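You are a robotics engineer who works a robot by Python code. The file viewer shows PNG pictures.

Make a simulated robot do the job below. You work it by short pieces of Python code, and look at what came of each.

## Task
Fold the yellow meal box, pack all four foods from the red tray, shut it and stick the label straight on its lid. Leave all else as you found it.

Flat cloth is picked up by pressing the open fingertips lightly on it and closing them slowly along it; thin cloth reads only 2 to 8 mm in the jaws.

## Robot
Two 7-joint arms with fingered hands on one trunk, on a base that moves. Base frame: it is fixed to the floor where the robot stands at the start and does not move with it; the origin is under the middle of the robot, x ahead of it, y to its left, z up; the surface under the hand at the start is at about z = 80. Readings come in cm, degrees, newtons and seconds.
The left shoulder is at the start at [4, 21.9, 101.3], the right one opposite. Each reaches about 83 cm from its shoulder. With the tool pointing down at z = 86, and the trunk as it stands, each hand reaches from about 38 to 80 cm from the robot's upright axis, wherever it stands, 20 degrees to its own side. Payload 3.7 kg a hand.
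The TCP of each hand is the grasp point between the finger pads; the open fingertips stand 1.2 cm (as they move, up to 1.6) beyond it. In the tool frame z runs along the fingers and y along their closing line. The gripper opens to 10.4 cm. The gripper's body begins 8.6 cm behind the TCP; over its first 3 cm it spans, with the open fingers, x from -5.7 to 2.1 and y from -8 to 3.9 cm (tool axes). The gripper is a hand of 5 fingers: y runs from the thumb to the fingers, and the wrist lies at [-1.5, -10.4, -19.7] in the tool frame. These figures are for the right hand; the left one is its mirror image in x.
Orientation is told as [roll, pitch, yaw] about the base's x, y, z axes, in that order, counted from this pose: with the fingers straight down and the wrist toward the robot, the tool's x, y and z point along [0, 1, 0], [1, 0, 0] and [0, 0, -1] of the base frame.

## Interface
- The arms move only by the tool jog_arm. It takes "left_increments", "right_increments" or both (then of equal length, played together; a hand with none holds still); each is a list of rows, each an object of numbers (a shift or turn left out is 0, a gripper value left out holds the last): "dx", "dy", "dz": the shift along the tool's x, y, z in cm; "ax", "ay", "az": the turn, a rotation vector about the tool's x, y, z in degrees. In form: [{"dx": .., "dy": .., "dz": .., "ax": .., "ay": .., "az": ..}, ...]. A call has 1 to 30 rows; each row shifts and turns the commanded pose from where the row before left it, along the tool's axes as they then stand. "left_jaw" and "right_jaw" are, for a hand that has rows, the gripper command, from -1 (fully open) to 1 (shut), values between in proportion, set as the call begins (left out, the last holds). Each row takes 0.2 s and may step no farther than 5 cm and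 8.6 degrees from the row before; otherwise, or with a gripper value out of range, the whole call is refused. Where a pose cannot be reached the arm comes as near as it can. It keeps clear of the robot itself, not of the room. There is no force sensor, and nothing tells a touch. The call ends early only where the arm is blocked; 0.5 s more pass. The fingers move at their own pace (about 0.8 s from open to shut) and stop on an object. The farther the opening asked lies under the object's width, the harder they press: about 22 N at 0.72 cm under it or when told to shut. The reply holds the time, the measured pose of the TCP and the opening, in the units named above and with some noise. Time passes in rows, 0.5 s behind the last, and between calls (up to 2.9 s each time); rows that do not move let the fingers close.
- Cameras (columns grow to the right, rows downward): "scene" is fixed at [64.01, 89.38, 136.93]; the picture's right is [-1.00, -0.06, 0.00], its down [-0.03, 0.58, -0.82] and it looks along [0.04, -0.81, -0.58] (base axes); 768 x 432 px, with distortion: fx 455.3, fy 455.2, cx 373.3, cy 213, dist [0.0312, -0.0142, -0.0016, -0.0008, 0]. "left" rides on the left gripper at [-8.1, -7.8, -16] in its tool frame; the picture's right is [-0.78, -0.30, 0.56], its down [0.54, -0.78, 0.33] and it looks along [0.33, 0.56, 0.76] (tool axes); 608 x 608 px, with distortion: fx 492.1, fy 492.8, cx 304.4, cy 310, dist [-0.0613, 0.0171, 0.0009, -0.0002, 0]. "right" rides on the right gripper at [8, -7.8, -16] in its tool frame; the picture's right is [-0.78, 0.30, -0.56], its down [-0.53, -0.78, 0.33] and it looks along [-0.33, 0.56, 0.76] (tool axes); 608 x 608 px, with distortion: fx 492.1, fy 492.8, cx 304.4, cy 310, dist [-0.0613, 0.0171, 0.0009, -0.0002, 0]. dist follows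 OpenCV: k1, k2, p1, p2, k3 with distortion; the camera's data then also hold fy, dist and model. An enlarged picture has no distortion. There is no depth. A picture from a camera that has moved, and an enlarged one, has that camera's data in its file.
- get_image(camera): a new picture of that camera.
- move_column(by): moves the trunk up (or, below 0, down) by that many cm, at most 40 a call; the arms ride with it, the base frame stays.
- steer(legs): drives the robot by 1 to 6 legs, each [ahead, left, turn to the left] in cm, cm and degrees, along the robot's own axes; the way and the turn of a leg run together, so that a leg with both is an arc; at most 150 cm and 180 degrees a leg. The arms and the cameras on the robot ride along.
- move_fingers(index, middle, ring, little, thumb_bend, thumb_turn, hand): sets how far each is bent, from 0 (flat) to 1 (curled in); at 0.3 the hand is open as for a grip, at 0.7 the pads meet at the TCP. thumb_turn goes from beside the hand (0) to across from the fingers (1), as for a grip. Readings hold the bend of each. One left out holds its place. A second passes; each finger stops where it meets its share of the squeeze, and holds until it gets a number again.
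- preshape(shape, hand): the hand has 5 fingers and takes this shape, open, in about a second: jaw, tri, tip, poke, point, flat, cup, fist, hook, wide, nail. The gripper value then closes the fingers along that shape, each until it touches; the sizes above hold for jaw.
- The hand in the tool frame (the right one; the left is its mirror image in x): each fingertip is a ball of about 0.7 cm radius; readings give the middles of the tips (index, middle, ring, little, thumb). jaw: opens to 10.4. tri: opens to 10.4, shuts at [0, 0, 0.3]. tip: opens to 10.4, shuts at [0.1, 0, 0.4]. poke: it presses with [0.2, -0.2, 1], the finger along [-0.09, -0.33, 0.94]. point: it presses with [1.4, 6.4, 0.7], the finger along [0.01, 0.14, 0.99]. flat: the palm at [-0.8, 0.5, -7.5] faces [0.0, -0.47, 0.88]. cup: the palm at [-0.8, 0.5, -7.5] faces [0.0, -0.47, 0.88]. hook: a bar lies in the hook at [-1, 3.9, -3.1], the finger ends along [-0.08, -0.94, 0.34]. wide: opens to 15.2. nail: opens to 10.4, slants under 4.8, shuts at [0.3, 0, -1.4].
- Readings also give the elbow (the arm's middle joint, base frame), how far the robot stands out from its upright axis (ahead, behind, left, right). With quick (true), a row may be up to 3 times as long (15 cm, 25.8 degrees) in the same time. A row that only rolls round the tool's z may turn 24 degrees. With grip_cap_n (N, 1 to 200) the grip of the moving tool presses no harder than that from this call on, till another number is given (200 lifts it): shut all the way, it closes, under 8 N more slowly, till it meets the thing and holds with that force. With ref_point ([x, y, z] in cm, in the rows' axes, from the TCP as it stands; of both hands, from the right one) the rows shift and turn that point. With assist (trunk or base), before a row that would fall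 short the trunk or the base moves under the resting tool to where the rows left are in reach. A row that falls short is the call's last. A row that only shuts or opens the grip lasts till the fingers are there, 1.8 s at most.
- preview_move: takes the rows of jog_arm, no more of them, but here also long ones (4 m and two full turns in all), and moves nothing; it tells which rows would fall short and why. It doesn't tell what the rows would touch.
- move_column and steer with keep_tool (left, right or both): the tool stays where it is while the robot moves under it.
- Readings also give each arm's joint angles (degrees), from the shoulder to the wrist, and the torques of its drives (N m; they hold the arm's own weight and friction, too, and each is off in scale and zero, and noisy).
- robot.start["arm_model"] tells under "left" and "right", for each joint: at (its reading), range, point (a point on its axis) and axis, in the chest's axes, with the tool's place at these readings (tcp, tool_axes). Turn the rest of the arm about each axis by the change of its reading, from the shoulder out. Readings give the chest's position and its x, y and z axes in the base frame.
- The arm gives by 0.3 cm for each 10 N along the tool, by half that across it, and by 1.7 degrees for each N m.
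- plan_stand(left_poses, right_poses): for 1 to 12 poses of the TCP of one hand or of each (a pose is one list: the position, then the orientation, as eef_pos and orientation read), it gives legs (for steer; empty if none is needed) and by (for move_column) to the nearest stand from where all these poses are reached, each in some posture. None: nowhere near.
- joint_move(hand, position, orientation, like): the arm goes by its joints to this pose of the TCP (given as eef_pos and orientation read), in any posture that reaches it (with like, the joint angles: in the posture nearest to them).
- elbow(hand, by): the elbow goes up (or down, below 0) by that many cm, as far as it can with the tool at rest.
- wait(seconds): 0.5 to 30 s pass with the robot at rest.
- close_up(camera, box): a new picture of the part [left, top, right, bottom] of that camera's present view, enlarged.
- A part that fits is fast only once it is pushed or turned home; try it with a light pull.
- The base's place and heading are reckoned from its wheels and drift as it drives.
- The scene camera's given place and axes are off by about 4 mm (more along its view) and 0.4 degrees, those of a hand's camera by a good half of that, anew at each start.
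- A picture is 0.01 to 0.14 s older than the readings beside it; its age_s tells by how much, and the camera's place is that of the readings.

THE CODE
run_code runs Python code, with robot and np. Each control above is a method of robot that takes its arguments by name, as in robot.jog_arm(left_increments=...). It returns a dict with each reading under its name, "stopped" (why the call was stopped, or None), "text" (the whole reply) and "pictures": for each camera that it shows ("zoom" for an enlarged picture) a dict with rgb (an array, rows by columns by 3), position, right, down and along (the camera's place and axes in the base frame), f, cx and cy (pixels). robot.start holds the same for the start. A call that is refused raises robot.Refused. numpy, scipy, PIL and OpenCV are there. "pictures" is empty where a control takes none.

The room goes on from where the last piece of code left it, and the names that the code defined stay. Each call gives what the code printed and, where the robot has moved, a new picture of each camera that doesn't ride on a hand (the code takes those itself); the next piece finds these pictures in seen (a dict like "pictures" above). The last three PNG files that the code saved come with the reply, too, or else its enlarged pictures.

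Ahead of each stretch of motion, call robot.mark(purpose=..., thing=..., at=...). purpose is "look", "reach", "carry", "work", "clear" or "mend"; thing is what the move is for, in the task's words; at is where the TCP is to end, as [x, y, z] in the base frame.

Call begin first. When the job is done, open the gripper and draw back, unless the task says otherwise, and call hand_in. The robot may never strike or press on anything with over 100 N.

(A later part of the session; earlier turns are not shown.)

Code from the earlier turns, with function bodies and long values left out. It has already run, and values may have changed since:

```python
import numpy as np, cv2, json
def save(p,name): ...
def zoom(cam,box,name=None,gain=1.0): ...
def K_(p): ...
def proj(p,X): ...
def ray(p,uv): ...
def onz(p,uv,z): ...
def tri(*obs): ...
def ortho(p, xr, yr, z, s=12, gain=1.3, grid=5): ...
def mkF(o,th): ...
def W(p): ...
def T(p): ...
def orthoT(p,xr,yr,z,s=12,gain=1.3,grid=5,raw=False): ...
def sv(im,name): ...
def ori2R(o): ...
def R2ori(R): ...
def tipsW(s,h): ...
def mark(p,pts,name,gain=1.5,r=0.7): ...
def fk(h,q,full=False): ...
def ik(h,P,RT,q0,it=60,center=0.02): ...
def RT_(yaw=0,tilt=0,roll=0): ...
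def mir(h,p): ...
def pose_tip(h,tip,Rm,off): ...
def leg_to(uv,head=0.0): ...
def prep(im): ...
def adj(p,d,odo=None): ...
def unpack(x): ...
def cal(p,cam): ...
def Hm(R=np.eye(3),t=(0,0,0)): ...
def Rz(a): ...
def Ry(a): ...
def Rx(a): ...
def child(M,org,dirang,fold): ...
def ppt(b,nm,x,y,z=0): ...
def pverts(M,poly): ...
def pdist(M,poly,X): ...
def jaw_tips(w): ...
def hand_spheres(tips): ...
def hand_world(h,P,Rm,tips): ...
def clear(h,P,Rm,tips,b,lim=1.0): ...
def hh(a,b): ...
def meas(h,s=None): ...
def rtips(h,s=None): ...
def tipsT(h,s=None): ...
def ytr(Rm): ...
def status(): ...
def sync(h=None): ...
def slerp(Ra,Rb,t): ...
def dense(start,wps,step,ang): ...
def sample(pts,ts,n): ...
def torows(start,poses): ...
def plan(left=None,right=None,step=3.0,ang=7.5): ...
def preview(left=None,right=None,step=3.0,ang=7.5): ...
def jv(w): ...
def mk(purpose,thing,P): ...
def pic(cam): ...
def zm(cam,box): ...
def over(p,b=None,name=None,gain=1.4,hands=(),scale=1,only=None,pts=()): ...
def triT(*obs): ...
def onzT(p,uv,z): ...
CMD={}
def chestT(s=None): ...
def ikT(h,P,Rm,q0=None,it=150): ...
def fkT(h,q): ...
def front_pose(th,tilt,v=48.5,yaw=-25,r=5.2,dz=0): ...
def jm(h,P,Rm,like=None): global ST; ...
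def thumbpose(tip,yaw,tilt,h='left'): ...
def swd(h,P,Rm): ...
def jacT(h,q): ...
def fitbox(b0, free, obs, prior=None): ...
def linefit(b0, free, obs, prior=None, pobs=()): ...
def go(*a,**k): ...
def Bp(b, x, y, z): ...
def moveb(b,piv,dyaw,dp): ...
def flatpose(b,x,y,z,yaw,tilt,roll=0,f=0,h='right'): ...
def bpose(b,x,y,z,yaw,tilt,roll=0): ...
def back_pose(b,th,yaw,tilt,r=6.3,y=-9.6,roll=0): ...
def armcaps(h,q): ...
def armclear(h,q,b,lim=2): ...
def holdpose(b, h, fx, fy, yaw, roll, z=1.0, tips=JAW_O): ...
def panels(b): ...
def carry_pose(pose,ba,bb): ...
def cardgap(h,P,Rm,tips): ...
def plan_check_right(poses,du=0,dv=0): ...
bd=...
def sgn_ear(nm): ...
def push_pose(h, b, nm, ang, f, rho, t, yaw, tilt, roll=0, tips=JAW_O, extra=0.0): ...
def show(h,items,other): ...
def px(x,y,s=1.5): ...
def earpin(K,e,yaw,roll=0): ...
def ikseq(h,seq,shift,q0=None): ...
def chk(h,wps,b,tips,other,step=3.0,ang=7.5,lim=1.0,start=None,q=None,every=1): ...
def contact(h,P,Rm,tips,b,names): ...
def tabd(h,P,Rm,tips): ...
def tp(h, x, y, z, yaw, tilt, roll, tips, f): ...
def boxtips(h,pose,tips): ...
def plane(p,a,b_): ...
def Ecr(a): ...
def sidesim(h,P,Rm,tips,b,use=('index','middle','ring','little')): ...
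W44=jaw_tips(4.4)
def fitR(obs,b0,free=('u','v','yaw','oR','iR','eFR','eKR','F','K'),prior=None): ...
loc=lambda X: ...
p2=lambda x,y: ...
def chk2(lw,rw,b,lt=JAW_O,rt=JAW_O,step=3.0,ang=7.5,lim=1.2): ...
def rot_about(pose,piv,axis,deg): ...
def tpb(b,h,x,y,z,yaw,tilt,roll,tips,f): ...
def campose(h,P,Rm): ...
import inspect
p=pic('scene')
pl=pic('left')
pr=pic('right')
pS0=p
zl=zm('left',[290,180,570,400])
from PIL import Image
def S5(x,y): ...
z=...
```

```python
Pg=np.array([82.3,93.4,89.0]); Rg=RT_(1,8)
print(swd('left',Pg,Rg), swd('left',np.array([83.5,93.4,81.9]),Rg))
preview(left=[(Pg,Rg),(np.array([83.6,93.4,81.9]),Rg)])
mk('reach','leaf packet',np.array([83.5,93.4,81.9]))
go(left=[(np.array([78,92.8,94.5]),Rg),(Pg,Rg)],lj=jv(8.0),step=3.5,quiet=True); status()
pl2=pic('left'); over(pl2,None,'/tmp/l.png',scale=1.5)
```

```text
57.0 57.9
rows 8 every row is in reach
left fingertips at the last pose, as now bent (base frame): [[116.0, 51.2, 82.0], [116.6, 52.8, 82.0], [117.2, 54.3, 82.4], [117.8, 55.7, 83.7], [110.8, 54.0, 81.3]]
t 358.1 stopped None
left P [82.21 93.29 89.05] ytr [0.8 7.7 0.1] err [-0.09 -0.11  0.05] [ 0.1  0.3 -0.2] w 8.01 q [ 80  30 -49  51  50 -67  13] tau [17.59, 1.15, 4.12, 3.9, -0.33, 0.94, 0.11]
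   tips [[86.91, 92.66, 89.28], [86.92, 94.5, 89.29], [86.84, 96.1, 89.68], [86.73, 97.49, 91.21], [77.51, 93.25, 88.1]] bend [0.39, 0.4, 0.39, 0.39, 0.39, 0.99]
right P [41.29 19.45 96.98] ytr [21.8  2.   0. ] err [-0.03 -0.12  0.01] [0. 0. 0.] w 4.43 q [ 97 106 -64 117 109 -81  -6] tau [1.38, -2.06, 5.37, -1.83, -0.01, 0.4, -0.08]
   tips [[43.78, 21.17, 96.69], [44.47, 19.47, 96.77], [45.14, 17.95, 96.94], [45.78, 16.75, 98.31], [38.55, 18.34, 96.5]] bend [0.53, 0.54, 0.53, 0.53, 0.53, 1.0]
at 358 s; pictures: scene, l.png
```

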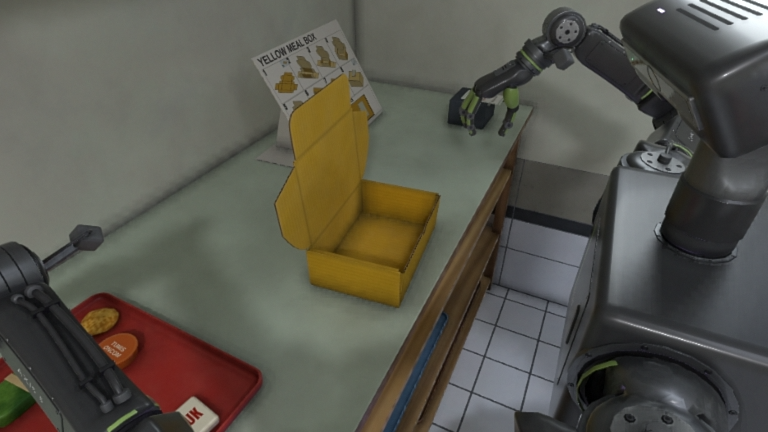

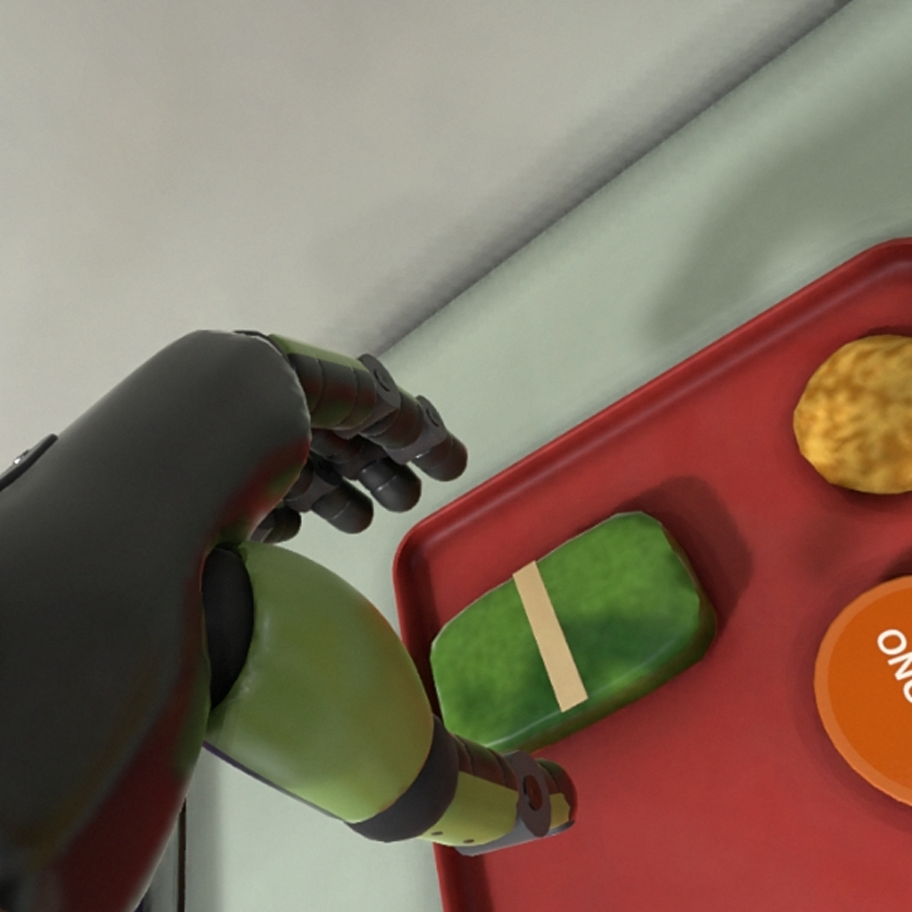

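```python
for a,b in [((180,506),(513,574)),((211,487),(536,560)),((246,659),(562,712)),((277,637),(588,698)),((345,413),(641,511)),((418,495),(699,594))]:
    print(triT((zl,px(*a)),(pl2,px(*b))))
print('O of ONCOM',triT((zl,px(630,525)),(pl2,px(891,641))))
print('fr left',triT((zl,px(546,295)),(pl2,px(794,420))))
for z in (80.4,81,81.5): print(z,[onzT(zl,px(*a),z).round(1).tolist()[:2] for a in [(300,680),(435,590),(443,545)]],[onzT(pl2,px(*a),z).round(1).tolist()[:2] for a in [(600,722),(707,655),(717,625)]])
print('rim far',[onzT(pl2,px(*a),82).round(1).tolist()[:2] for a in [(420,523),(650,378),(870,246)]])
```

```text
(array([86.63, 94.79, 82.42]), [0.02, 0.02])
(array([86.81, 93.85, 82.16]), [0.01, 0.01])
(array([81.17, 94.58, 82.42]), [0.01, 0.01])
(array([81.17, 93.57, 82.52]), [0.03, 0.03])
(array([86.28, 89.62, 82.28]), [0.06, 0.06])
(array([82.35, 88.9 , 82.84]), [0.03, 0.03])
O of ONCOM (array([78.91, 85.1 , 82.4 ]), [0.03, 0.03])
fr left (array([87.17, 83.87, 80.85]), [0.09, 0.09])
80.4 [[81.2, 94.1], [81.4, 90.0], [82.4, 89.3]] [[81.1, 94.2], [81.5, 90.0], [82.3, 89.3]]
81 [[80.8, 93.9], [81.0, 89.9], [82.0, 89.2]] [[80.9, 94.0], [81.3, 89.9], [82.0, 89.2]]
81.5 [[80.4, 93.8], [80.7, 89.8], [81.7, 89.1]] [[80.7, 93.8], [81.1, 89.8], [81.8, 89.1]]
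rim far [[91.5, 98.4], [91.3, 87.1], [90.9, 78.6]]
at 358 s; pictures: none, as the robot has not moved
```

```python
LEAF=np.array([83.95,94.15]); CUP=np.array([77.2,84.65]); FR_=np.array([85.7,81.35]); KER=np.array([60.0,90.0])
seq=[('leaf',np.array([83.95,93.5,81.6]),RT_(1,3)),('fritter',np.array([85.7,81.3,81.3]),RT_(0,1)),('cup',np.array([77.2,84.6,81.6]),RT_(0,2)),('ker',np.array([60,89.5,81.4]),RT_(-9,2)),
 ('pl leaf',*bpose(bd,2.2,-5.6,1.5,0,3)),('pl ker',*bpose(bd,2.4,4.6,1.3,0,3)),('pl cup',*bpose(bd,-3.7,-4,1.5,-95,2)),('pl fr',*bpose(bd,-3.7,4.5,1.3,-95,1))]
for sh in ([0,0,0],[2.4,0,0]):
    print(sh); ikseq('left',seq,sh)
print([j['range'] for j in robot.start['arm_model']['left']['joints']] if 'joints' in robot.start['arm_model']['left'] else robot.start['arm_model']['left'].keys())
for lab,P,Rm in seq[4:]:
    print(lab,clear('left',P,Rm,jaw_tips(6.4),bd,2.0),hh(('right',*CMD['right'],W44),('left',P-np.array([2.4,0,0]),Rm,jaw_tips(6.4)))[0])
preview(left=[(np.array([83.95,93.5,85]),RT_(1,3)),seq[0][1:]])
preview(left=[(np.array([85.7,81.3,85]),RT_(0,1)),seq[1][1:]])
```

```text
[0, 0, 0]
leaf: swd 60.0 q [80, 21, -50, 30, 51, -59, 3] e 0.0
fritter: swd 61.5 q [86, 1, -29, 8, 27, -54, 4] e 0.2
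cup: swd 52.7 q [168, -20, 0, 4, 60, -69, -81] e 103.9
ker: swd 36.8 q [37, 44, -18, 114, 46, -91, 22] e 0.0
pl leaf: swd 52.7 q [93, -21, -94, 68, 55, -90, 96] e 0.6
pl ker: swd 44.4 q [94, -3, -96, 94, 55, -92, 103] e 0.0
pl cup: swd 49.1 q [91, -1, -92, 81, 99, -49, -11] e 0.0
pl fr: swd 43.7 q [90, 14, -91, 96, 96, -51, -10] e 0.0
[2.4, 0, 0]
leaf: swd 57.6 q [75, 29, -50, 47, 50, -63, 11] e 0.0
fritter: swd 59.1 q [79, 14, -55, 37, 46, -64, 19] e 0.0
cup: swd 50.3 q [69, 34, -54, 77, 45, -75, 33] e 0.0
ker: swd 34.5 q [53, 65, -47, 119, 57, -73, 38] e 0.0
pl leaf: swd 51.4 q [95, -21, -96, 73, 57, -91, 101] e 0.6
pl ker: swd 42.8 q [97, -3, -98, 99, 57, -93, 108] e 0.0
pl cup: swd 47.2 q [94, 0, -96, 86, 98, -46, -6] e 0.0
pl fr: swd 41.7 q [93, 15, -94, 102, 95, -48, -5] e 0.0
dict_keys(['at', 'range', 'point', 'axis', 'slides', 'tcp', 'tool_axes'])
pl leaf {'floor': ('thumb_tip', 0.1), 'K': ('little_p', 0.2), 'L': ('little_p', 0.2), 'table': ('thumb_tip', 0.3)} 6.2
pl ker {'floor': ('thumb_tip', -0.1), 'K': ('little_p', -0.0), 'eKL': ('little_p', 1.8), 'L': ('little_p', 0.2), 'dL': ('little_p', 1.4), 'oL': ('palm', 1.9), 'iL': ('palm', 1.4), 'table': ('thumb_tip', 0.1)} 16.2
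pl cup {'floor': ('thumb_tip', 0.2), 'F': ('palm', 2.0), 'eKR': ('little_m', 1.9), 'oR': ('little_p', 2.0), 'iR': ('little_p', 1.4), 'table': ('thumb_tip', 0.4)} 17.7
pl fr {'floor': ('thumb_tip', 0.0), 'F': ('palm', 1.9), 'table': ('thumb_tip', 0.2)} 25.3
rows 3 every row is in reach
left fingertips at the last pose, as now bent (base frame): [[117.9, 50.4, 81.5], [118.6, 52.1, 81.5], [119.2, 53.6, 81.9], [119.8, 54.9, 83.4], [109.4, 54.7, 81.2]]
rows 6 every row is in reach
left fingertips at the last pose, as now bent (base frame): [[114.7, 38.5, 81.1], [115.4, 40.1, 81.1], [116.0, 41.6, 81.5], [116.7, 42.9, 83.0], [106.2, 42.9, 81.0]]
at 358 s; pictures: scene
```

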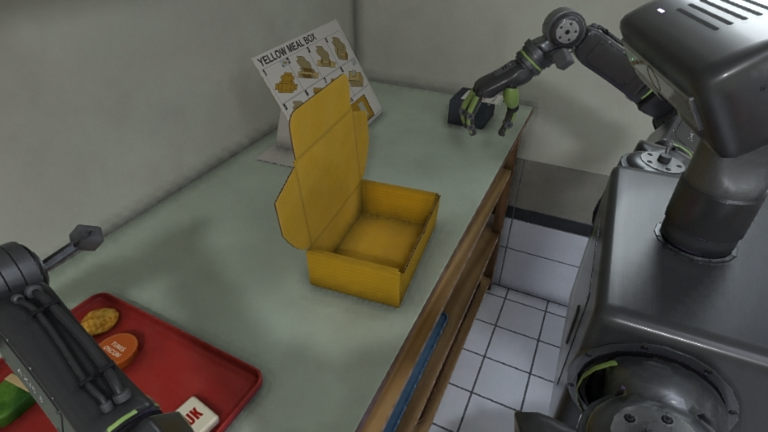

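```python
print(robot.start['arm_model']['left']['range'])
Rg=RT_(1,4); Pg=np.array([83.95,93.5,81.65])
Pp,Rp=bpose(bd,2.0,-5.6,1.5,0,4)
way=[(np.array([83.95,93.5,85]),Rg),(Pg,Rg),(Pg+[0,0,5],Rg),(np.array([66,78,93.]),RT_(1,4)),(Bp(bd,-1,18,13),Rp),(Bp(bd,-1,2,13),Rp),(Bp(bd,0.5,-5.6,9),Rp),(Pp,Rp)]
q=chk('left',way,bd,jaw_tips(5.6),('right',*CMD['right'],W44),step=4,lim=2,every=2)
preview(left=way,step=4)
```

```text
[[-66.0, 170.0], [-23.0, 147.0], [-147.0, 147.0], [2.0, 144.0], [-164.0, 164.0], [-115.0, 115.0], [-172.0, 172.0]]
0 [30.5 47.3  5.3] [1 4 0] 59.4 [ 82  23 -50  34  51 -62   6] 0.0 {} {} 65.8
2 [30.6 47.3  5.7] [1 4 0] 59.7 [ 83  22 -50  32  51 -62   4] 0.0 {} {} 65.9
4 [25.6 42.9  8.4] [1 4 0] 54.3 [ 79  31 -52  62  49 -74  23] 0.0 {} {} 59.9
6 [19.8 38.  10.4] [1 4 0] 48.6 [ 78  36 -55  82  50 -83  37] 0.0 {} {} 53.4
8 [14.1 33.  12.5] [1 4 0] 43.5 [ 83  37 -61  97  53 -91  51] 0.0 {} {} 46.9
10 [ 8.3 27.8 13. ] [2 4 0] 38.9 [ 90  36 -69 109  57 -96  67] 0.0 {} {} 40.3
12 [ 2.5 22.5 13. ] [4 4 0] 35.4 [100  30 -80 117  63 -99  85] 0.0 {'dL': ('index_p', 1.8)} {} 34.0
14 [-2.5 16.9 13. ] [5 4 0] 34.4 [111  20 -89 119  72 -97 102] 0.0 {} {} 26.9
16 [-1.8  9.1 13. ] [5 4 0] 40.0 [117   5 -94 106  75 -92 105] 0.0 {} {} 20.3
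18 [-1.   1.3 12.7] [5 4 0] 46.1 [118  -9 -96  90  77 -89 103] 0.0 {} {} 12.7
20 [ 0.9 -5.4  9.1] [5 4 0] 52.0 [108 -21 -95  71  70 -89  98] 0.5 {} {} 5.8
22 [ 2.5 -5.4  1.5] [5 4 0] 52.5 [ 93 -21 -95  69  54 -90  97] 0.7 {'floor': ('thumb_tip', 0.1), 'K': ('little_p', 0.6), 'L': ('little_p', 0.7), 'table': ('thumb_tip', 0.3)} {} 6.5
rows 23 every row is in reach
left fingertips at the last pose, as now bent (base frame): [[71.4, 13.4, 81.7], [71.9, 15.1, 81.7], [72.4, 16.7, 82.0], [72.9, 18.1, 83.6], [62.6, 17.1, 81.1]]
at 358 s; pictures: scene
```

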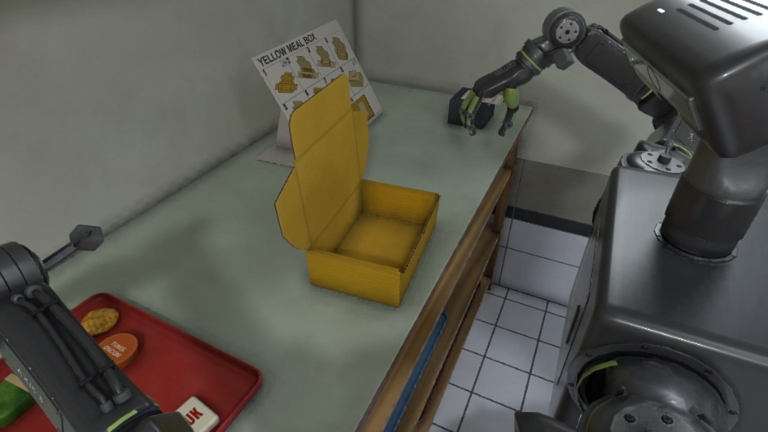

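```python
Rg=RT_(1,2.5); Pg=np.array([83.95,93.4,81.68])
mk('reach','leaf packet',Pg)
go(left=[(np.array([83.9,93.4,84.5]),Rg),(Pg,Rg,1.5)],step=3,quiet=True); status()
go(left=[(Pg,Rg)],lj=1.0,grip_cap_n=9,quiet=True); status()
pl3=pic('left'); over(pl3,None,'/tmp/l.png',scale=1.5)
```

```text
t 359.9 stopped None
left P [83.87 93.3  81.73] ytr [ 0.8  2.1 -0.2] err [-0.08 -0.1   0.05] [-0.2  0.4 -0.2] w 7.98 q [ 80  21 -49  30  51 -60   4] tau [17.6, 1.51, 2.56, 4.64, -0.21, 0.67, 0.06]
   tips [[88.57, 92.68, 81.5], [88.58, 94.51, 81.5], [88.53, 96.12, 81.88], [88.58, 97.51, 83.41], [79.1, 93.27, 81.24]] bend [0.39, 0.4, 0.39, 0.39, 0.39, 0.98]
right P [41.32 19.43 96.95] ytr [21.8  2.   0.1] err [-0.   -0.14 -0.02] [0.1 0.  0. ] w 4.43 q [ 97 106 -64 117 109 -81  -6] tau [1.79, -1.36, 5.64, -1.63, -0.05, 0.36, -0.07]
   tips [[43.81, 21.15, 96.66], [44.5, 19.45, 96.74], [45.17, 17.93, 96.9], [45.82, 16.73, 98.27], [38.58, 18.32, 96.47]] bend [0.53, 0.54, 0.53, 0.53, 0.53, 1.0]
t 362.0 stopped None
left P [83.81 93.27 81.82] ytr [ 0.7  2.2 -0.2] err [-0.14 -0.13  0.14] [-0.2  0.3 -0.3] w 4.71 q [ 80  21 -49  30  51 -60   4] tau [17.74, 0.49, 2.79, 3.44, -0.14, 0.67, 0.01]
   tips [[86.67, 92.74, 81.52], [86.7, 94.4, 81.47], [86.51, 95.96, 81.91], [86.34, 97.63, 83.11], [80.38, 93.23, 81.42]] bend [0.54, 0.53, 0.55, 0.57, 0.51, 1.0]
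right P [41.27 19.42 96.97] ytr [21.8  2.   0.1] err [-0.05 -0.15  0.  ] [0.1 0.  0. ] w 4.43 q [ 97 106 -64 117 109 -81  -6] tau [1.23, -1.29, 5.53, -1.36, -0.04, 0.42, -0.09]
   tips [[43.76, 21.14, 96.68], [44.45, 19.44, 96.76], [45.12, 17.92, 96.92], [45.77, 16.72, 98.29], [38.53, 18.31, 96.49]] bend [0.53, 0.54, 0.53, 0.53, 0.53, 1.0]
at 362 s; pictures: scene, l.png
```

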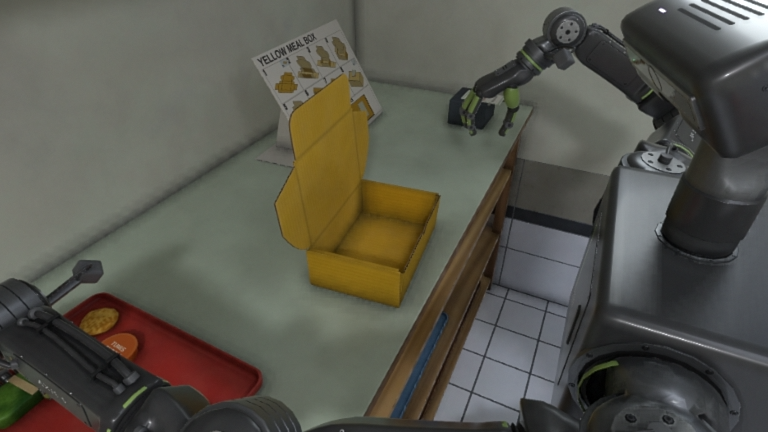

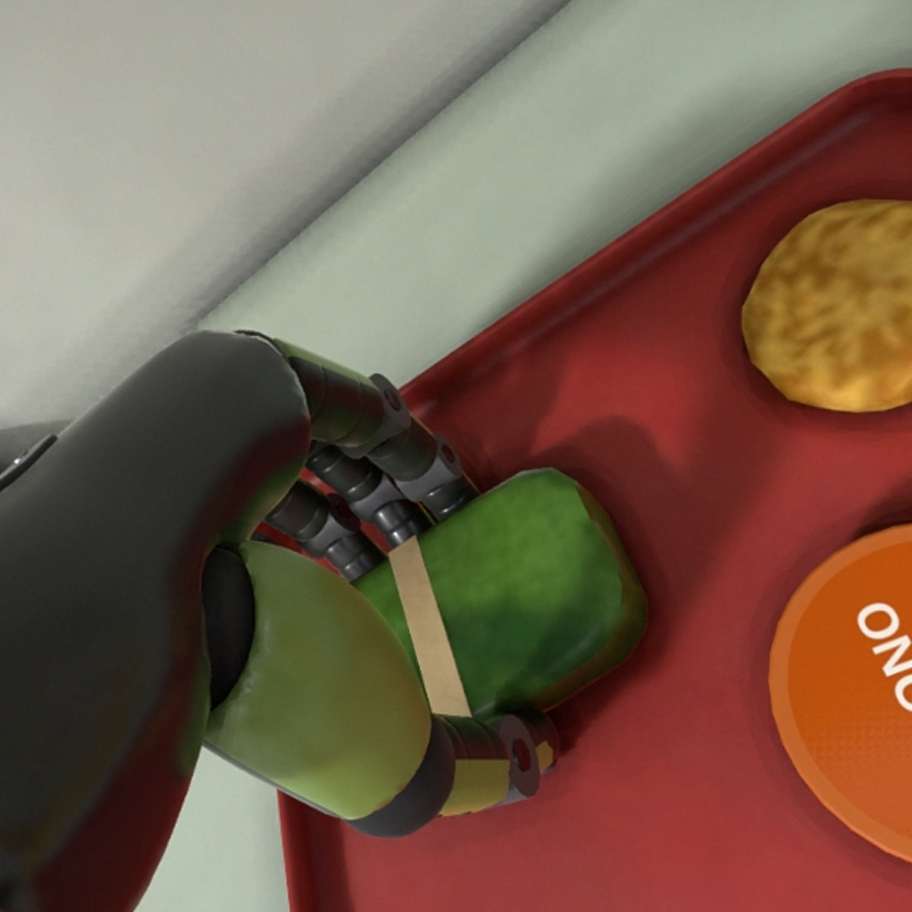

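```python
for z in (82.4,83,83.5,84):
    print(z,[onzT(pl3,px(*a),z).round(2).tolist()[:2] for a in [(389,553),(416,538),(431,714),(470,716),(546,468),(620,575),(647,615)]])
print('O',triT((zl,px(630,525)),(pl3,px(877,622))),triT((pl2,px(891,641)),(pl3,px(877,622))))
print('fr left',triT((zl,px(546,295)),(pl3,px(742,322))),triT((pl2,px(794,420)),(pl3,px(742,322))))
print(pl3['position'],T(pl3['position']),T(zl['position']),T(pl2['position']))
```

```text
82.4 [[86.05, 94.71], [85.99, 93.75], [81.41, 94.69], [80.93, 93.67], [85.64, 89.6], [82.2, 89.02], [81.11, 88.84]]
83 [[85.63, 94.33], [85.57, 93.41], [81.18, 94.31], [80.72, 93.32], [85.24, 89.42], [81.94, 88.86], [80.89, 88.69]]
83.5 [[85.29, 94.0], [85.23, 93.12], [80.99, 93.99], [80.54, 93.04], [84.91, 89.27], [81.72, 88.73], [80.71, 88.57]]
84 [[84.94, 93.68], [84.88, 92.83], [80.8, 93.67], [80.37, 92.75], [84.58, 89.12], [81.5, 88.6], [80.53, 88.44]]
O (array([79.  , 85.09, 82.25]), [0.05, 0.05]) (array([79.16, 85.05, 81.56]), [0.02, 0.02])
fr left (array([86.94, 83.87, 81.15]), [0.09, 0.09]) (array([87.  , 83.8 , 81.17]), [0.01, 0.01])
[103.06  48.42  97.4 ] [75.65 85.1  97.4 ] [ 59.2   83.51 113.54] [ 72.5   85.12 103.76]
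at 362 s; pictures: none, as the robot has not moved
```

```python
Pp,Rp=bpose(bd,2.3,-5.9,1.62,0,3)
way=[(Pg+np.array([-0.3,0,3.5]),Rg,2.0),(np.array([68,80,92.]),Rg),(Bp(bd,-1.5,20,12.5),Rp),(Bp(bd,-0.5,0,12),Rp),(Bp(bd,1.3,-5.6,8.5),Rp,3),(Bp(bd,1.8,-5.9,5.5),Rp,2)]
mk('carry','leaf packet',Pp)
go(left=way,step=4,quiet=True); status()
pl=pic('left'); over(pl,bd,'/tmp/l.png',scale=1.5)
z=zm('scene',[250,60,460,320]); over(z,bd,'/tmp/z.png',scale=1.5)
```

```text
t 366.9 stopped None
left P [55.31 40.47 85.57] ytr [4.7 2.9 0.1] err [-0.31 -0.02  0.02] [ 0.1  0.1 -0.2] w 4.51 q [101 -22 -94  69  63 -90  96] tau [13.14, 2.45, 5.19, -0.78, -1.05, -0.01, 0.16]
   tips [[58.14, 40.17, 85.32], [57.99, 41.83, 85.29], [57.81, 43.35, 85.7], [57.38, 44.98, 86.93], [51.91, 40.24, 85.12]] bend [0.54, 0.54, 0.56, 0.58, 0.53, 1.0]
right P [41.27 19.44 96.99] ytr [21.8  2.   0. ] err [-0.05 -0.13  0.02] [0. 0. 0.] w 4.43 q [ 97 105 -63 117 109 -82  -5] tau [1.91, -1.25, 5.21, -1.64, -0.06, 0.5, -0.11]
   tips [[43.76, 21.16, 96.7], [44.45, 19.46, 96.78], [45.12, 17.94, 96.95], [45.77, 16.75, 98.32], [38.53, 18.33, 96.51]] bend [0.53, 0.54, 0.53, 0.53, 0.53, 1.0]
at 367 s; pictures: scene, l.png, z.png
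```

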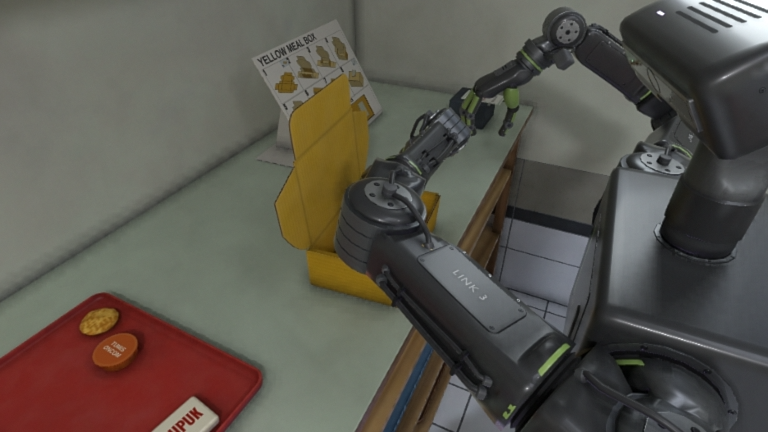

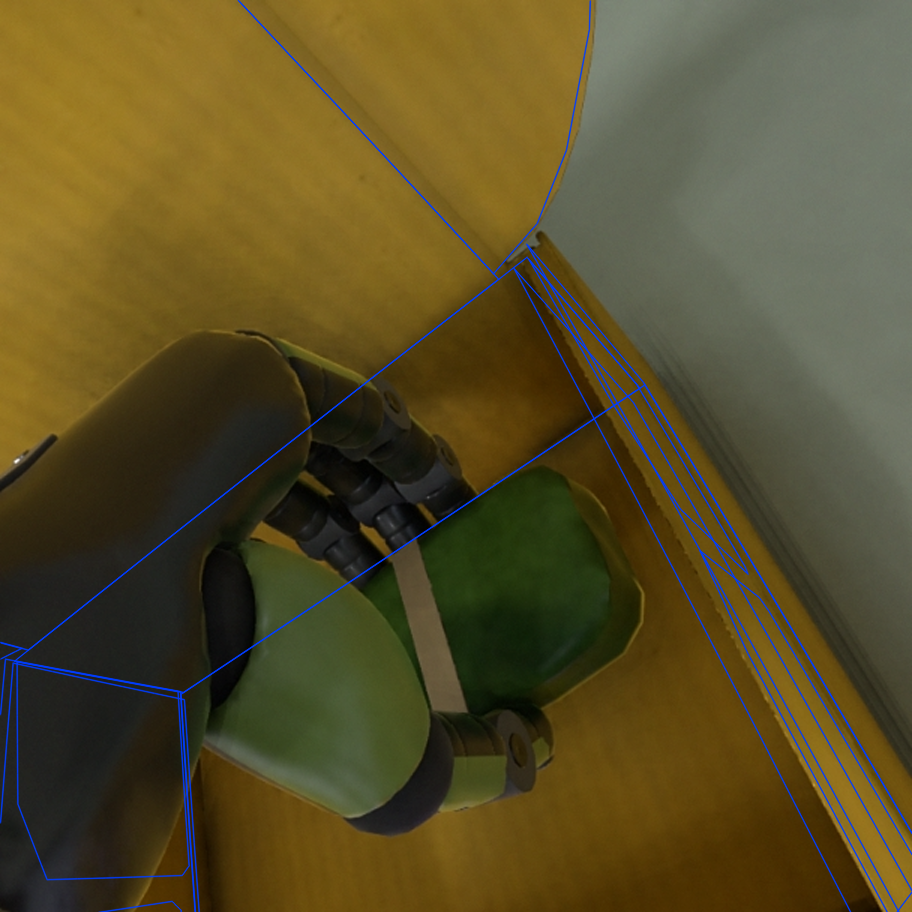

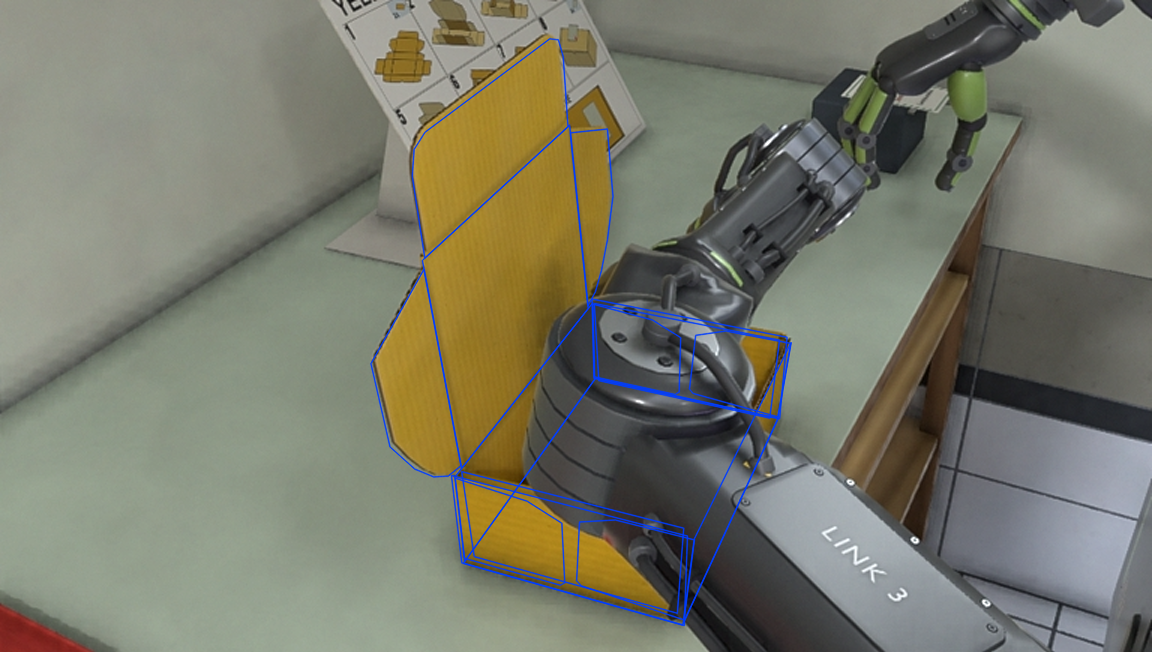

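```python
zk=zm('scene',[130,350,280,432]); over(zk,None,'/tmp/zk.png',scale=1.5)
zf=zm('scene',[50,290,170,380]); over(zf,None,'/tmp/zf.png',scale=1.5)
Pp,Rp=bpose(bd,2.5,-6.0,1.62,0,3)
go(left=[(Bp(bd,2.5,-6.0,3.0),Rp,1.5),(Pp,Rp,0.8)],quiet=True); status()
mk('clear','leaf packet',Bp(bd,0,-3,12))
go(left=[(Pp,Rp)],lj=jv(5.9),quiet=True); status()
pl=pic('left'); over(pl,bd,'/tmp/l.png',scale=1.5)
```

```text
t 368.2 stopped None
left P [55.94 40.31 81.75] ytr [4.6 2.9 0.1] err [-0.38 -0.14  0.08] [ 0.1  0.1 -0.3] w 4.51 q [ 92 -22 -93  67  54 -90  95] tau [13.74, -0.01, 5.18, -0.6, -0.84, -0.22, 0.07]
   tips [[58.88, 40.04, 81.56], [58.63, 41.66, 81.47], [58.31, 43.24, 81.94], [58.02, 44.82, 83.11], [52.54, 40.09, 81.3]] bend [0.54, 0.54, 0.56, 0.58, 0.54, 1.0]
right P [41.27 19.43 96.99] ytr [21.8  2.   0. ] err [-0.05 -0.14  0.02] [0. 0. 0.] w 4.43 q [ 97 106 -63 118 109 -81  -6] tau [1.3, -0.94, 5.08, -1.33, -0.07, 0.51, -0.09]
   tips [[43.76, 21.15, 96.7], [44.45, 19.45, 96.78], [45.13, 17.93, 96.95], [45.77, 16.74, 98.32], [38.53, 18.32, 96.51]] bend [0.53, 0.54, 0.53, 0.53, 0.53, 1.0]
t 370.0 stopped None
left P [56.12 40.33 81.87] ytr [4.7 3.  0.1] err [-0.2  -0.12  0.2 ] [ 0.1  0.  -0.2] w 5.98 q [ 92 -22 -93  67  54 -90  95] tau [13.79, -0.01, 5.57, -0.03, -0.9, -0.04, 0.04]
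   tips [[59.89, 40.03, 81.62], [59.81, 41.66, 81.68], [59.58, 43.29, 82.08], [59.63, 44.91, 83.28], [52.36, 40.03, 81.4]] bend [0.47, 0.46, 0.47, 0.48, 0.47, 1.0]
right P [41.24 19.43 96.97] ytr [21.8  2.   0. ] err [-0.08 -0.14  0.  ] [0. 0. 0.] w 4.43 q [ 97 106 -63 118 109 -81  -6] tau [1.76, -1.68, 5.28, -1.65, -0.05, 0.43, -0.08]
   tips [[43.73, 21.15, 96.68], [44.42, 19.45, 96.76], [45.1, 17.93, 96.93], [45.74, 16.74, 98.3], [38.5, 18.32, 96.49]] bend [0.53, 0.54, 0.53, 0.53, 0.53, 1.0]
at 370 s; pictures: scene, zk.png, zf.png, l.png
```

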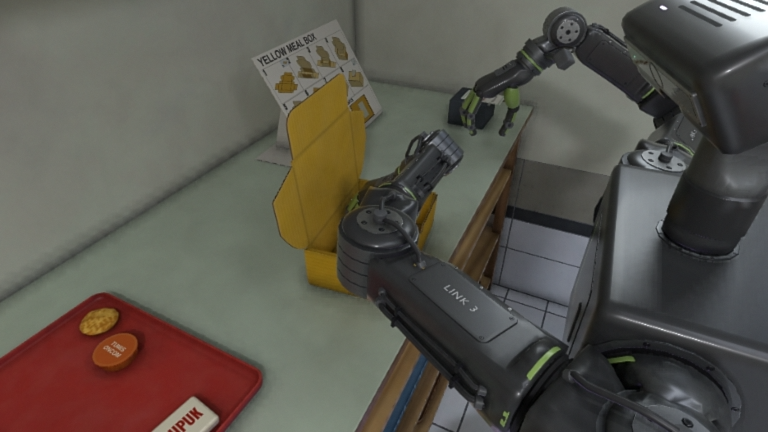

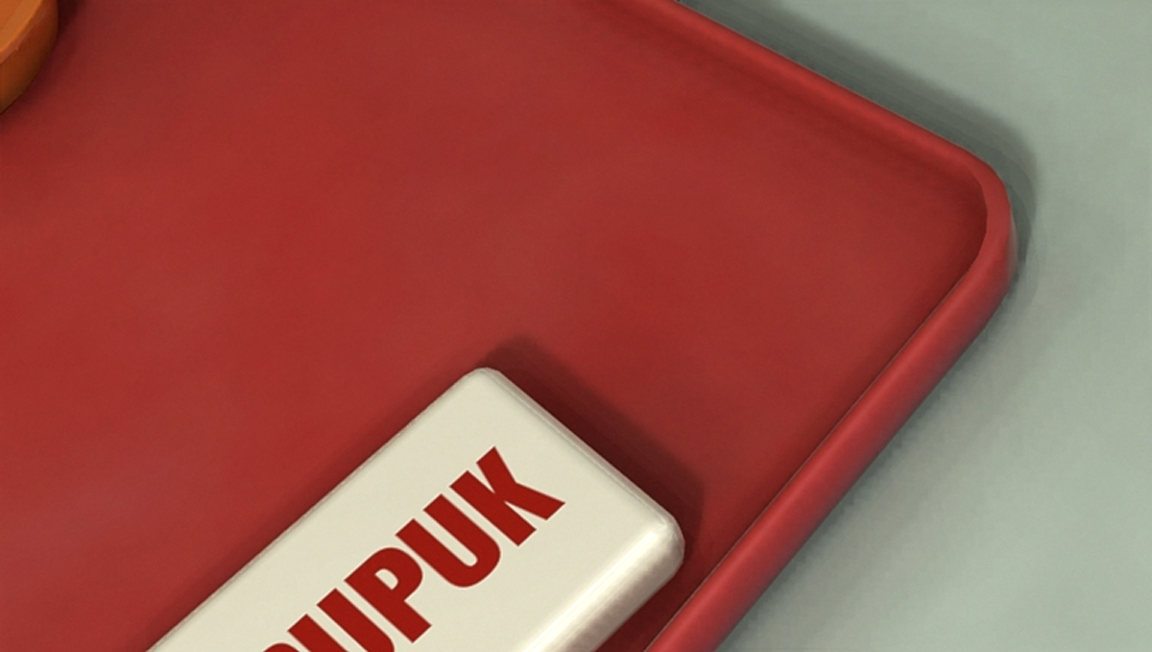

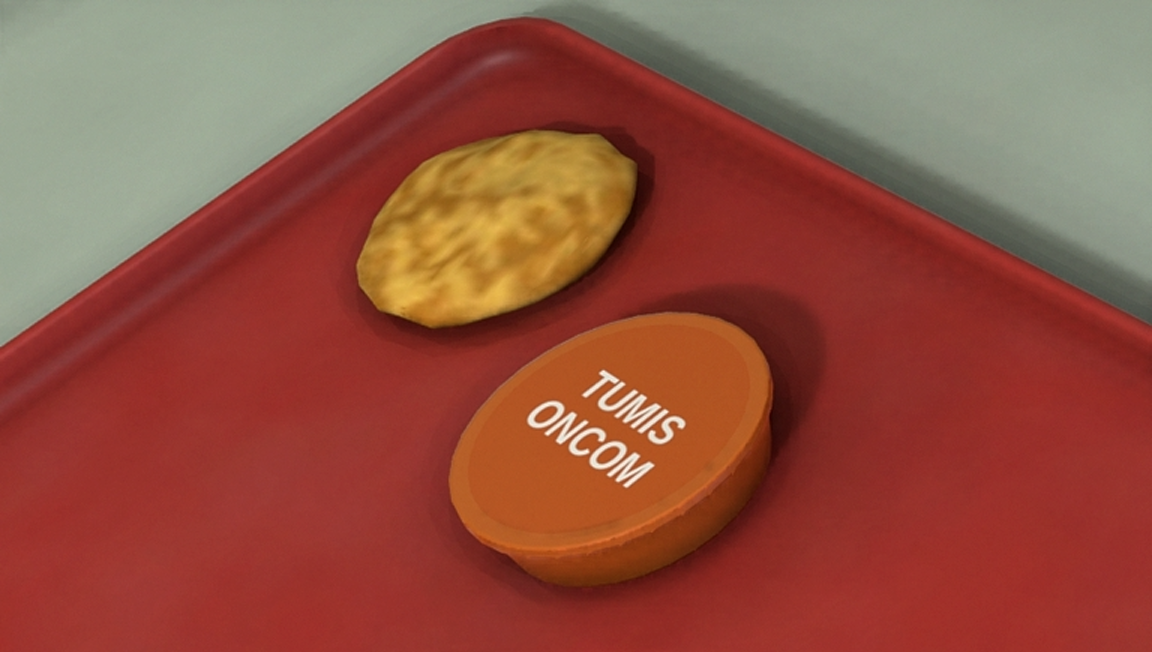

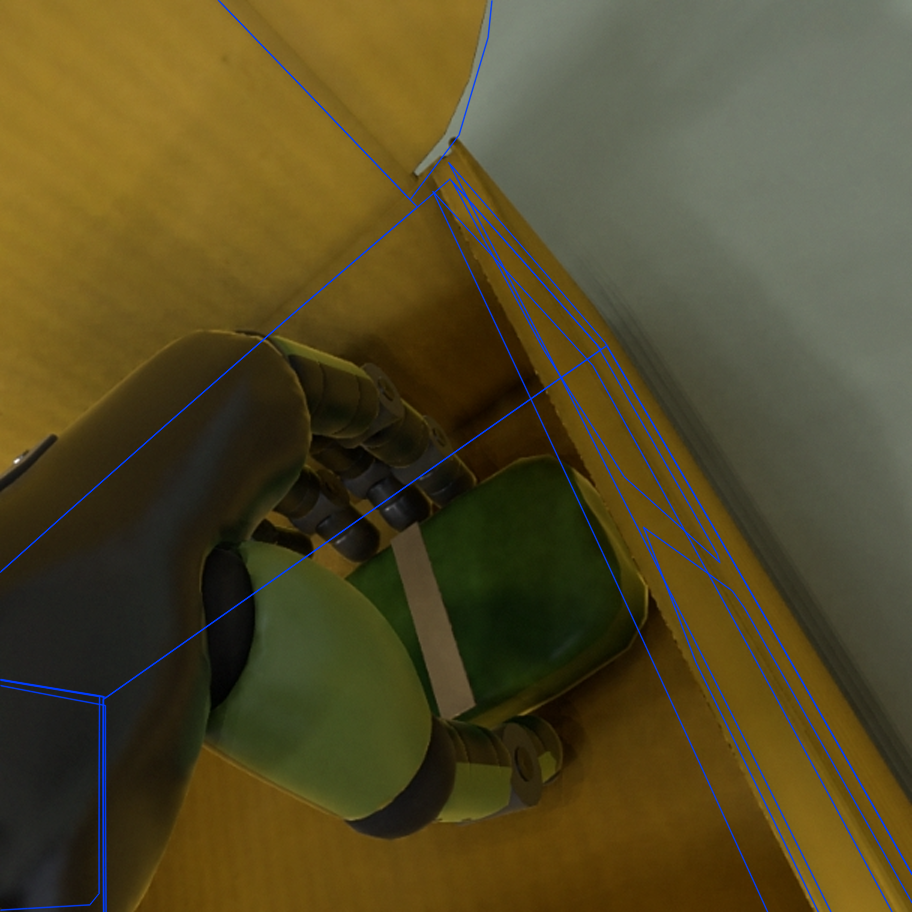

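```python
for z in (81.5,82,82.5):
    print(z,[onzT(zk,px(*a),z).round(1).tolist()[:2] for a in [(484,365),(150,650),(675,522),(535,650)]],'rim in',[onzT(zk,px(*a),z).round(1).tolist()[:2] for a in [(975,265),(645,648)]])
print('bottom',[onzT(zk,px(*a),80.35).round(1).tolist()[:2] for a in [(682,565),(597,650)]])
Rk=RT_(-9,3)
way=[(Bp(bd,2.35,-6.0,4.0),Rp,1.5),(Bp(bd,0.8,-5.0,9.5),Rp,3),(Bp(bd,-1,3,12.5),Rp),(Bp(bd,-2,20,13),RT_(0,3)),(np.array([54,80,92.]),RT_(-6,3)),(np.array([58.5,89.5,88.]),Rk,3)]
q=chk('left',way,bd,jaw_tips(6.0),('right',*CMD['right'],W44),step=4,lim=1.5,every=2)
```

```text
81.5 [[62.0, 85.2], [63.2, 91.5], [57.0, 86.0], [57.5, 88.8]] rim in [[55.6, 79.9], [55.9, 87.9]]
82 [[61.7, 85.4], [62.8, 91.6], [56.7, 86.2], [57.2, 88.9]] rim in [[55.3, 80.1], [55.6, 88.1]]
82.5 [[61.3, 85.6], [62.5, 91.8], [56.4, 86.4], [56.9, 89.1]] rim in [[55.0, 80.4], [55.4, 88.3]]
bottom [[57.0, 86.1], [57.3, 87.9]]
0 [ 2.9 -5.8  3.1] [5 3 0] 53.0 [ 95 -21 -94  67  57 -89  95] 0.8 {'K': ('middle_p', 0.1), 'L': ('little_p', 0.1)} {} 6.0
2 [ 1.8 -5.2  7.7] [5 3 0] 52.1 [103 -20 -93  71  64 -91  96] 0.0 {'L': ('middle_p', 1.4)} {} 6.4
4 [-0.3 -0.2 11.3] [5 3 0] 47.5 [110 -11 -92  86  71 -93 101] 0.0 {} {} 11.0
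6 [-1.9  7.1 12.6] [4 3 0] 41.1 [116   3 -94 103  76 -90 104] 0.0 {} {} 18.5
8 [-3.  14.7 12.9] [1 3 0] 35.0 [119  17 -96 118  77 -87 103] 0.0 {} {} 25.2
10 [-2.9 22.3 12.8] [-1  3  0] 30.8 [119  33 -97 127  75 -84  95] 0.0 {} {} 32.6
12 [-0.6 29.7 12.3] [-4  3  0] 30.2 [115  49 -97 128  72 -79  78] 0.0 {} {} 40.7
14 [ 1.7 35.9 11. ] [-7  3  0] 31.7 [109  61 -94 125  71 -74  61] 0.0 {} {} 47.8
16 [ 4.  40.8  9. ] [-8  3  0] 34.1 [102  67 -91 120  70 -68  49] 0.0 {} {} 53.5
17 [ 5.2 43.3  8. ] [-9  3  0] 35.7 [ 99  69 -90 116  71 -65  43] 0.0 {} {} 56.4
at 370 s; pictures: none, as the robot has not moved
```

```python
go(left=way[:3],step=4,quiet=True)
pl=pic('left'); over(pl,bd,'/tmp/l.png',scale=1.5)
mk('reach','kerupuk pack',np.array([60,90.5,81.6]))
go(left=way[3:],step=4.5,lj=jv(6.6),quiet=True); status()
pk=pic('left'); over(pk,None,'/tmp/k.png',scale=1.5)
z=zm('scene',[250,60,460,320]); over(z,bd,'/tmp/z.png',scale=1.5)
```

```text
t 374.4 stopped None
left P [58.38 89.53 88.21] ytr [-9.3  3.1  0. ] err [-0.12  0.03  0.21] [-0.  -0.1 -0.3] w 6.53 q [102  69 -92 117  72 -66  43] tau [10.17, -1.56, 6.91, -0.04, -0.73, 0.44, 0.09]
   tips [[62.34, 88.24, 88.05], [62.53, 89.97, 87.96], [62.84, 91.6, 88.47], [63.3, 93.14, 89.56], [54.32, 90.19, 87.68]] bend [0.45, 0.44, 0.45, 0.44, 0.45, 0.99]
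right P [41.22 19.55 97.08] ytr [21.8  2.   0. ] err [-0.1  -0.02  0.11] [0. 0. 0.] w 4.43 q [ 97 106 -63 117 109 -81  -6] tau [1.63, -1.18, 5.49, -1.21, -0.07, 0.45, -0.04]
   tips [[43.71, 21.27, 96.79], [44.4, 19.57, 96.87], [45.08, 18.05, 97.04], [45.72, 16.86, 98.41], [38.48, 18.44, 96.6]] bend [0.53, 0.54, 0.53, 0.53, 0.53, 1.0]
at 374 s; pictures: scene, l.png, k.png, z.png
```

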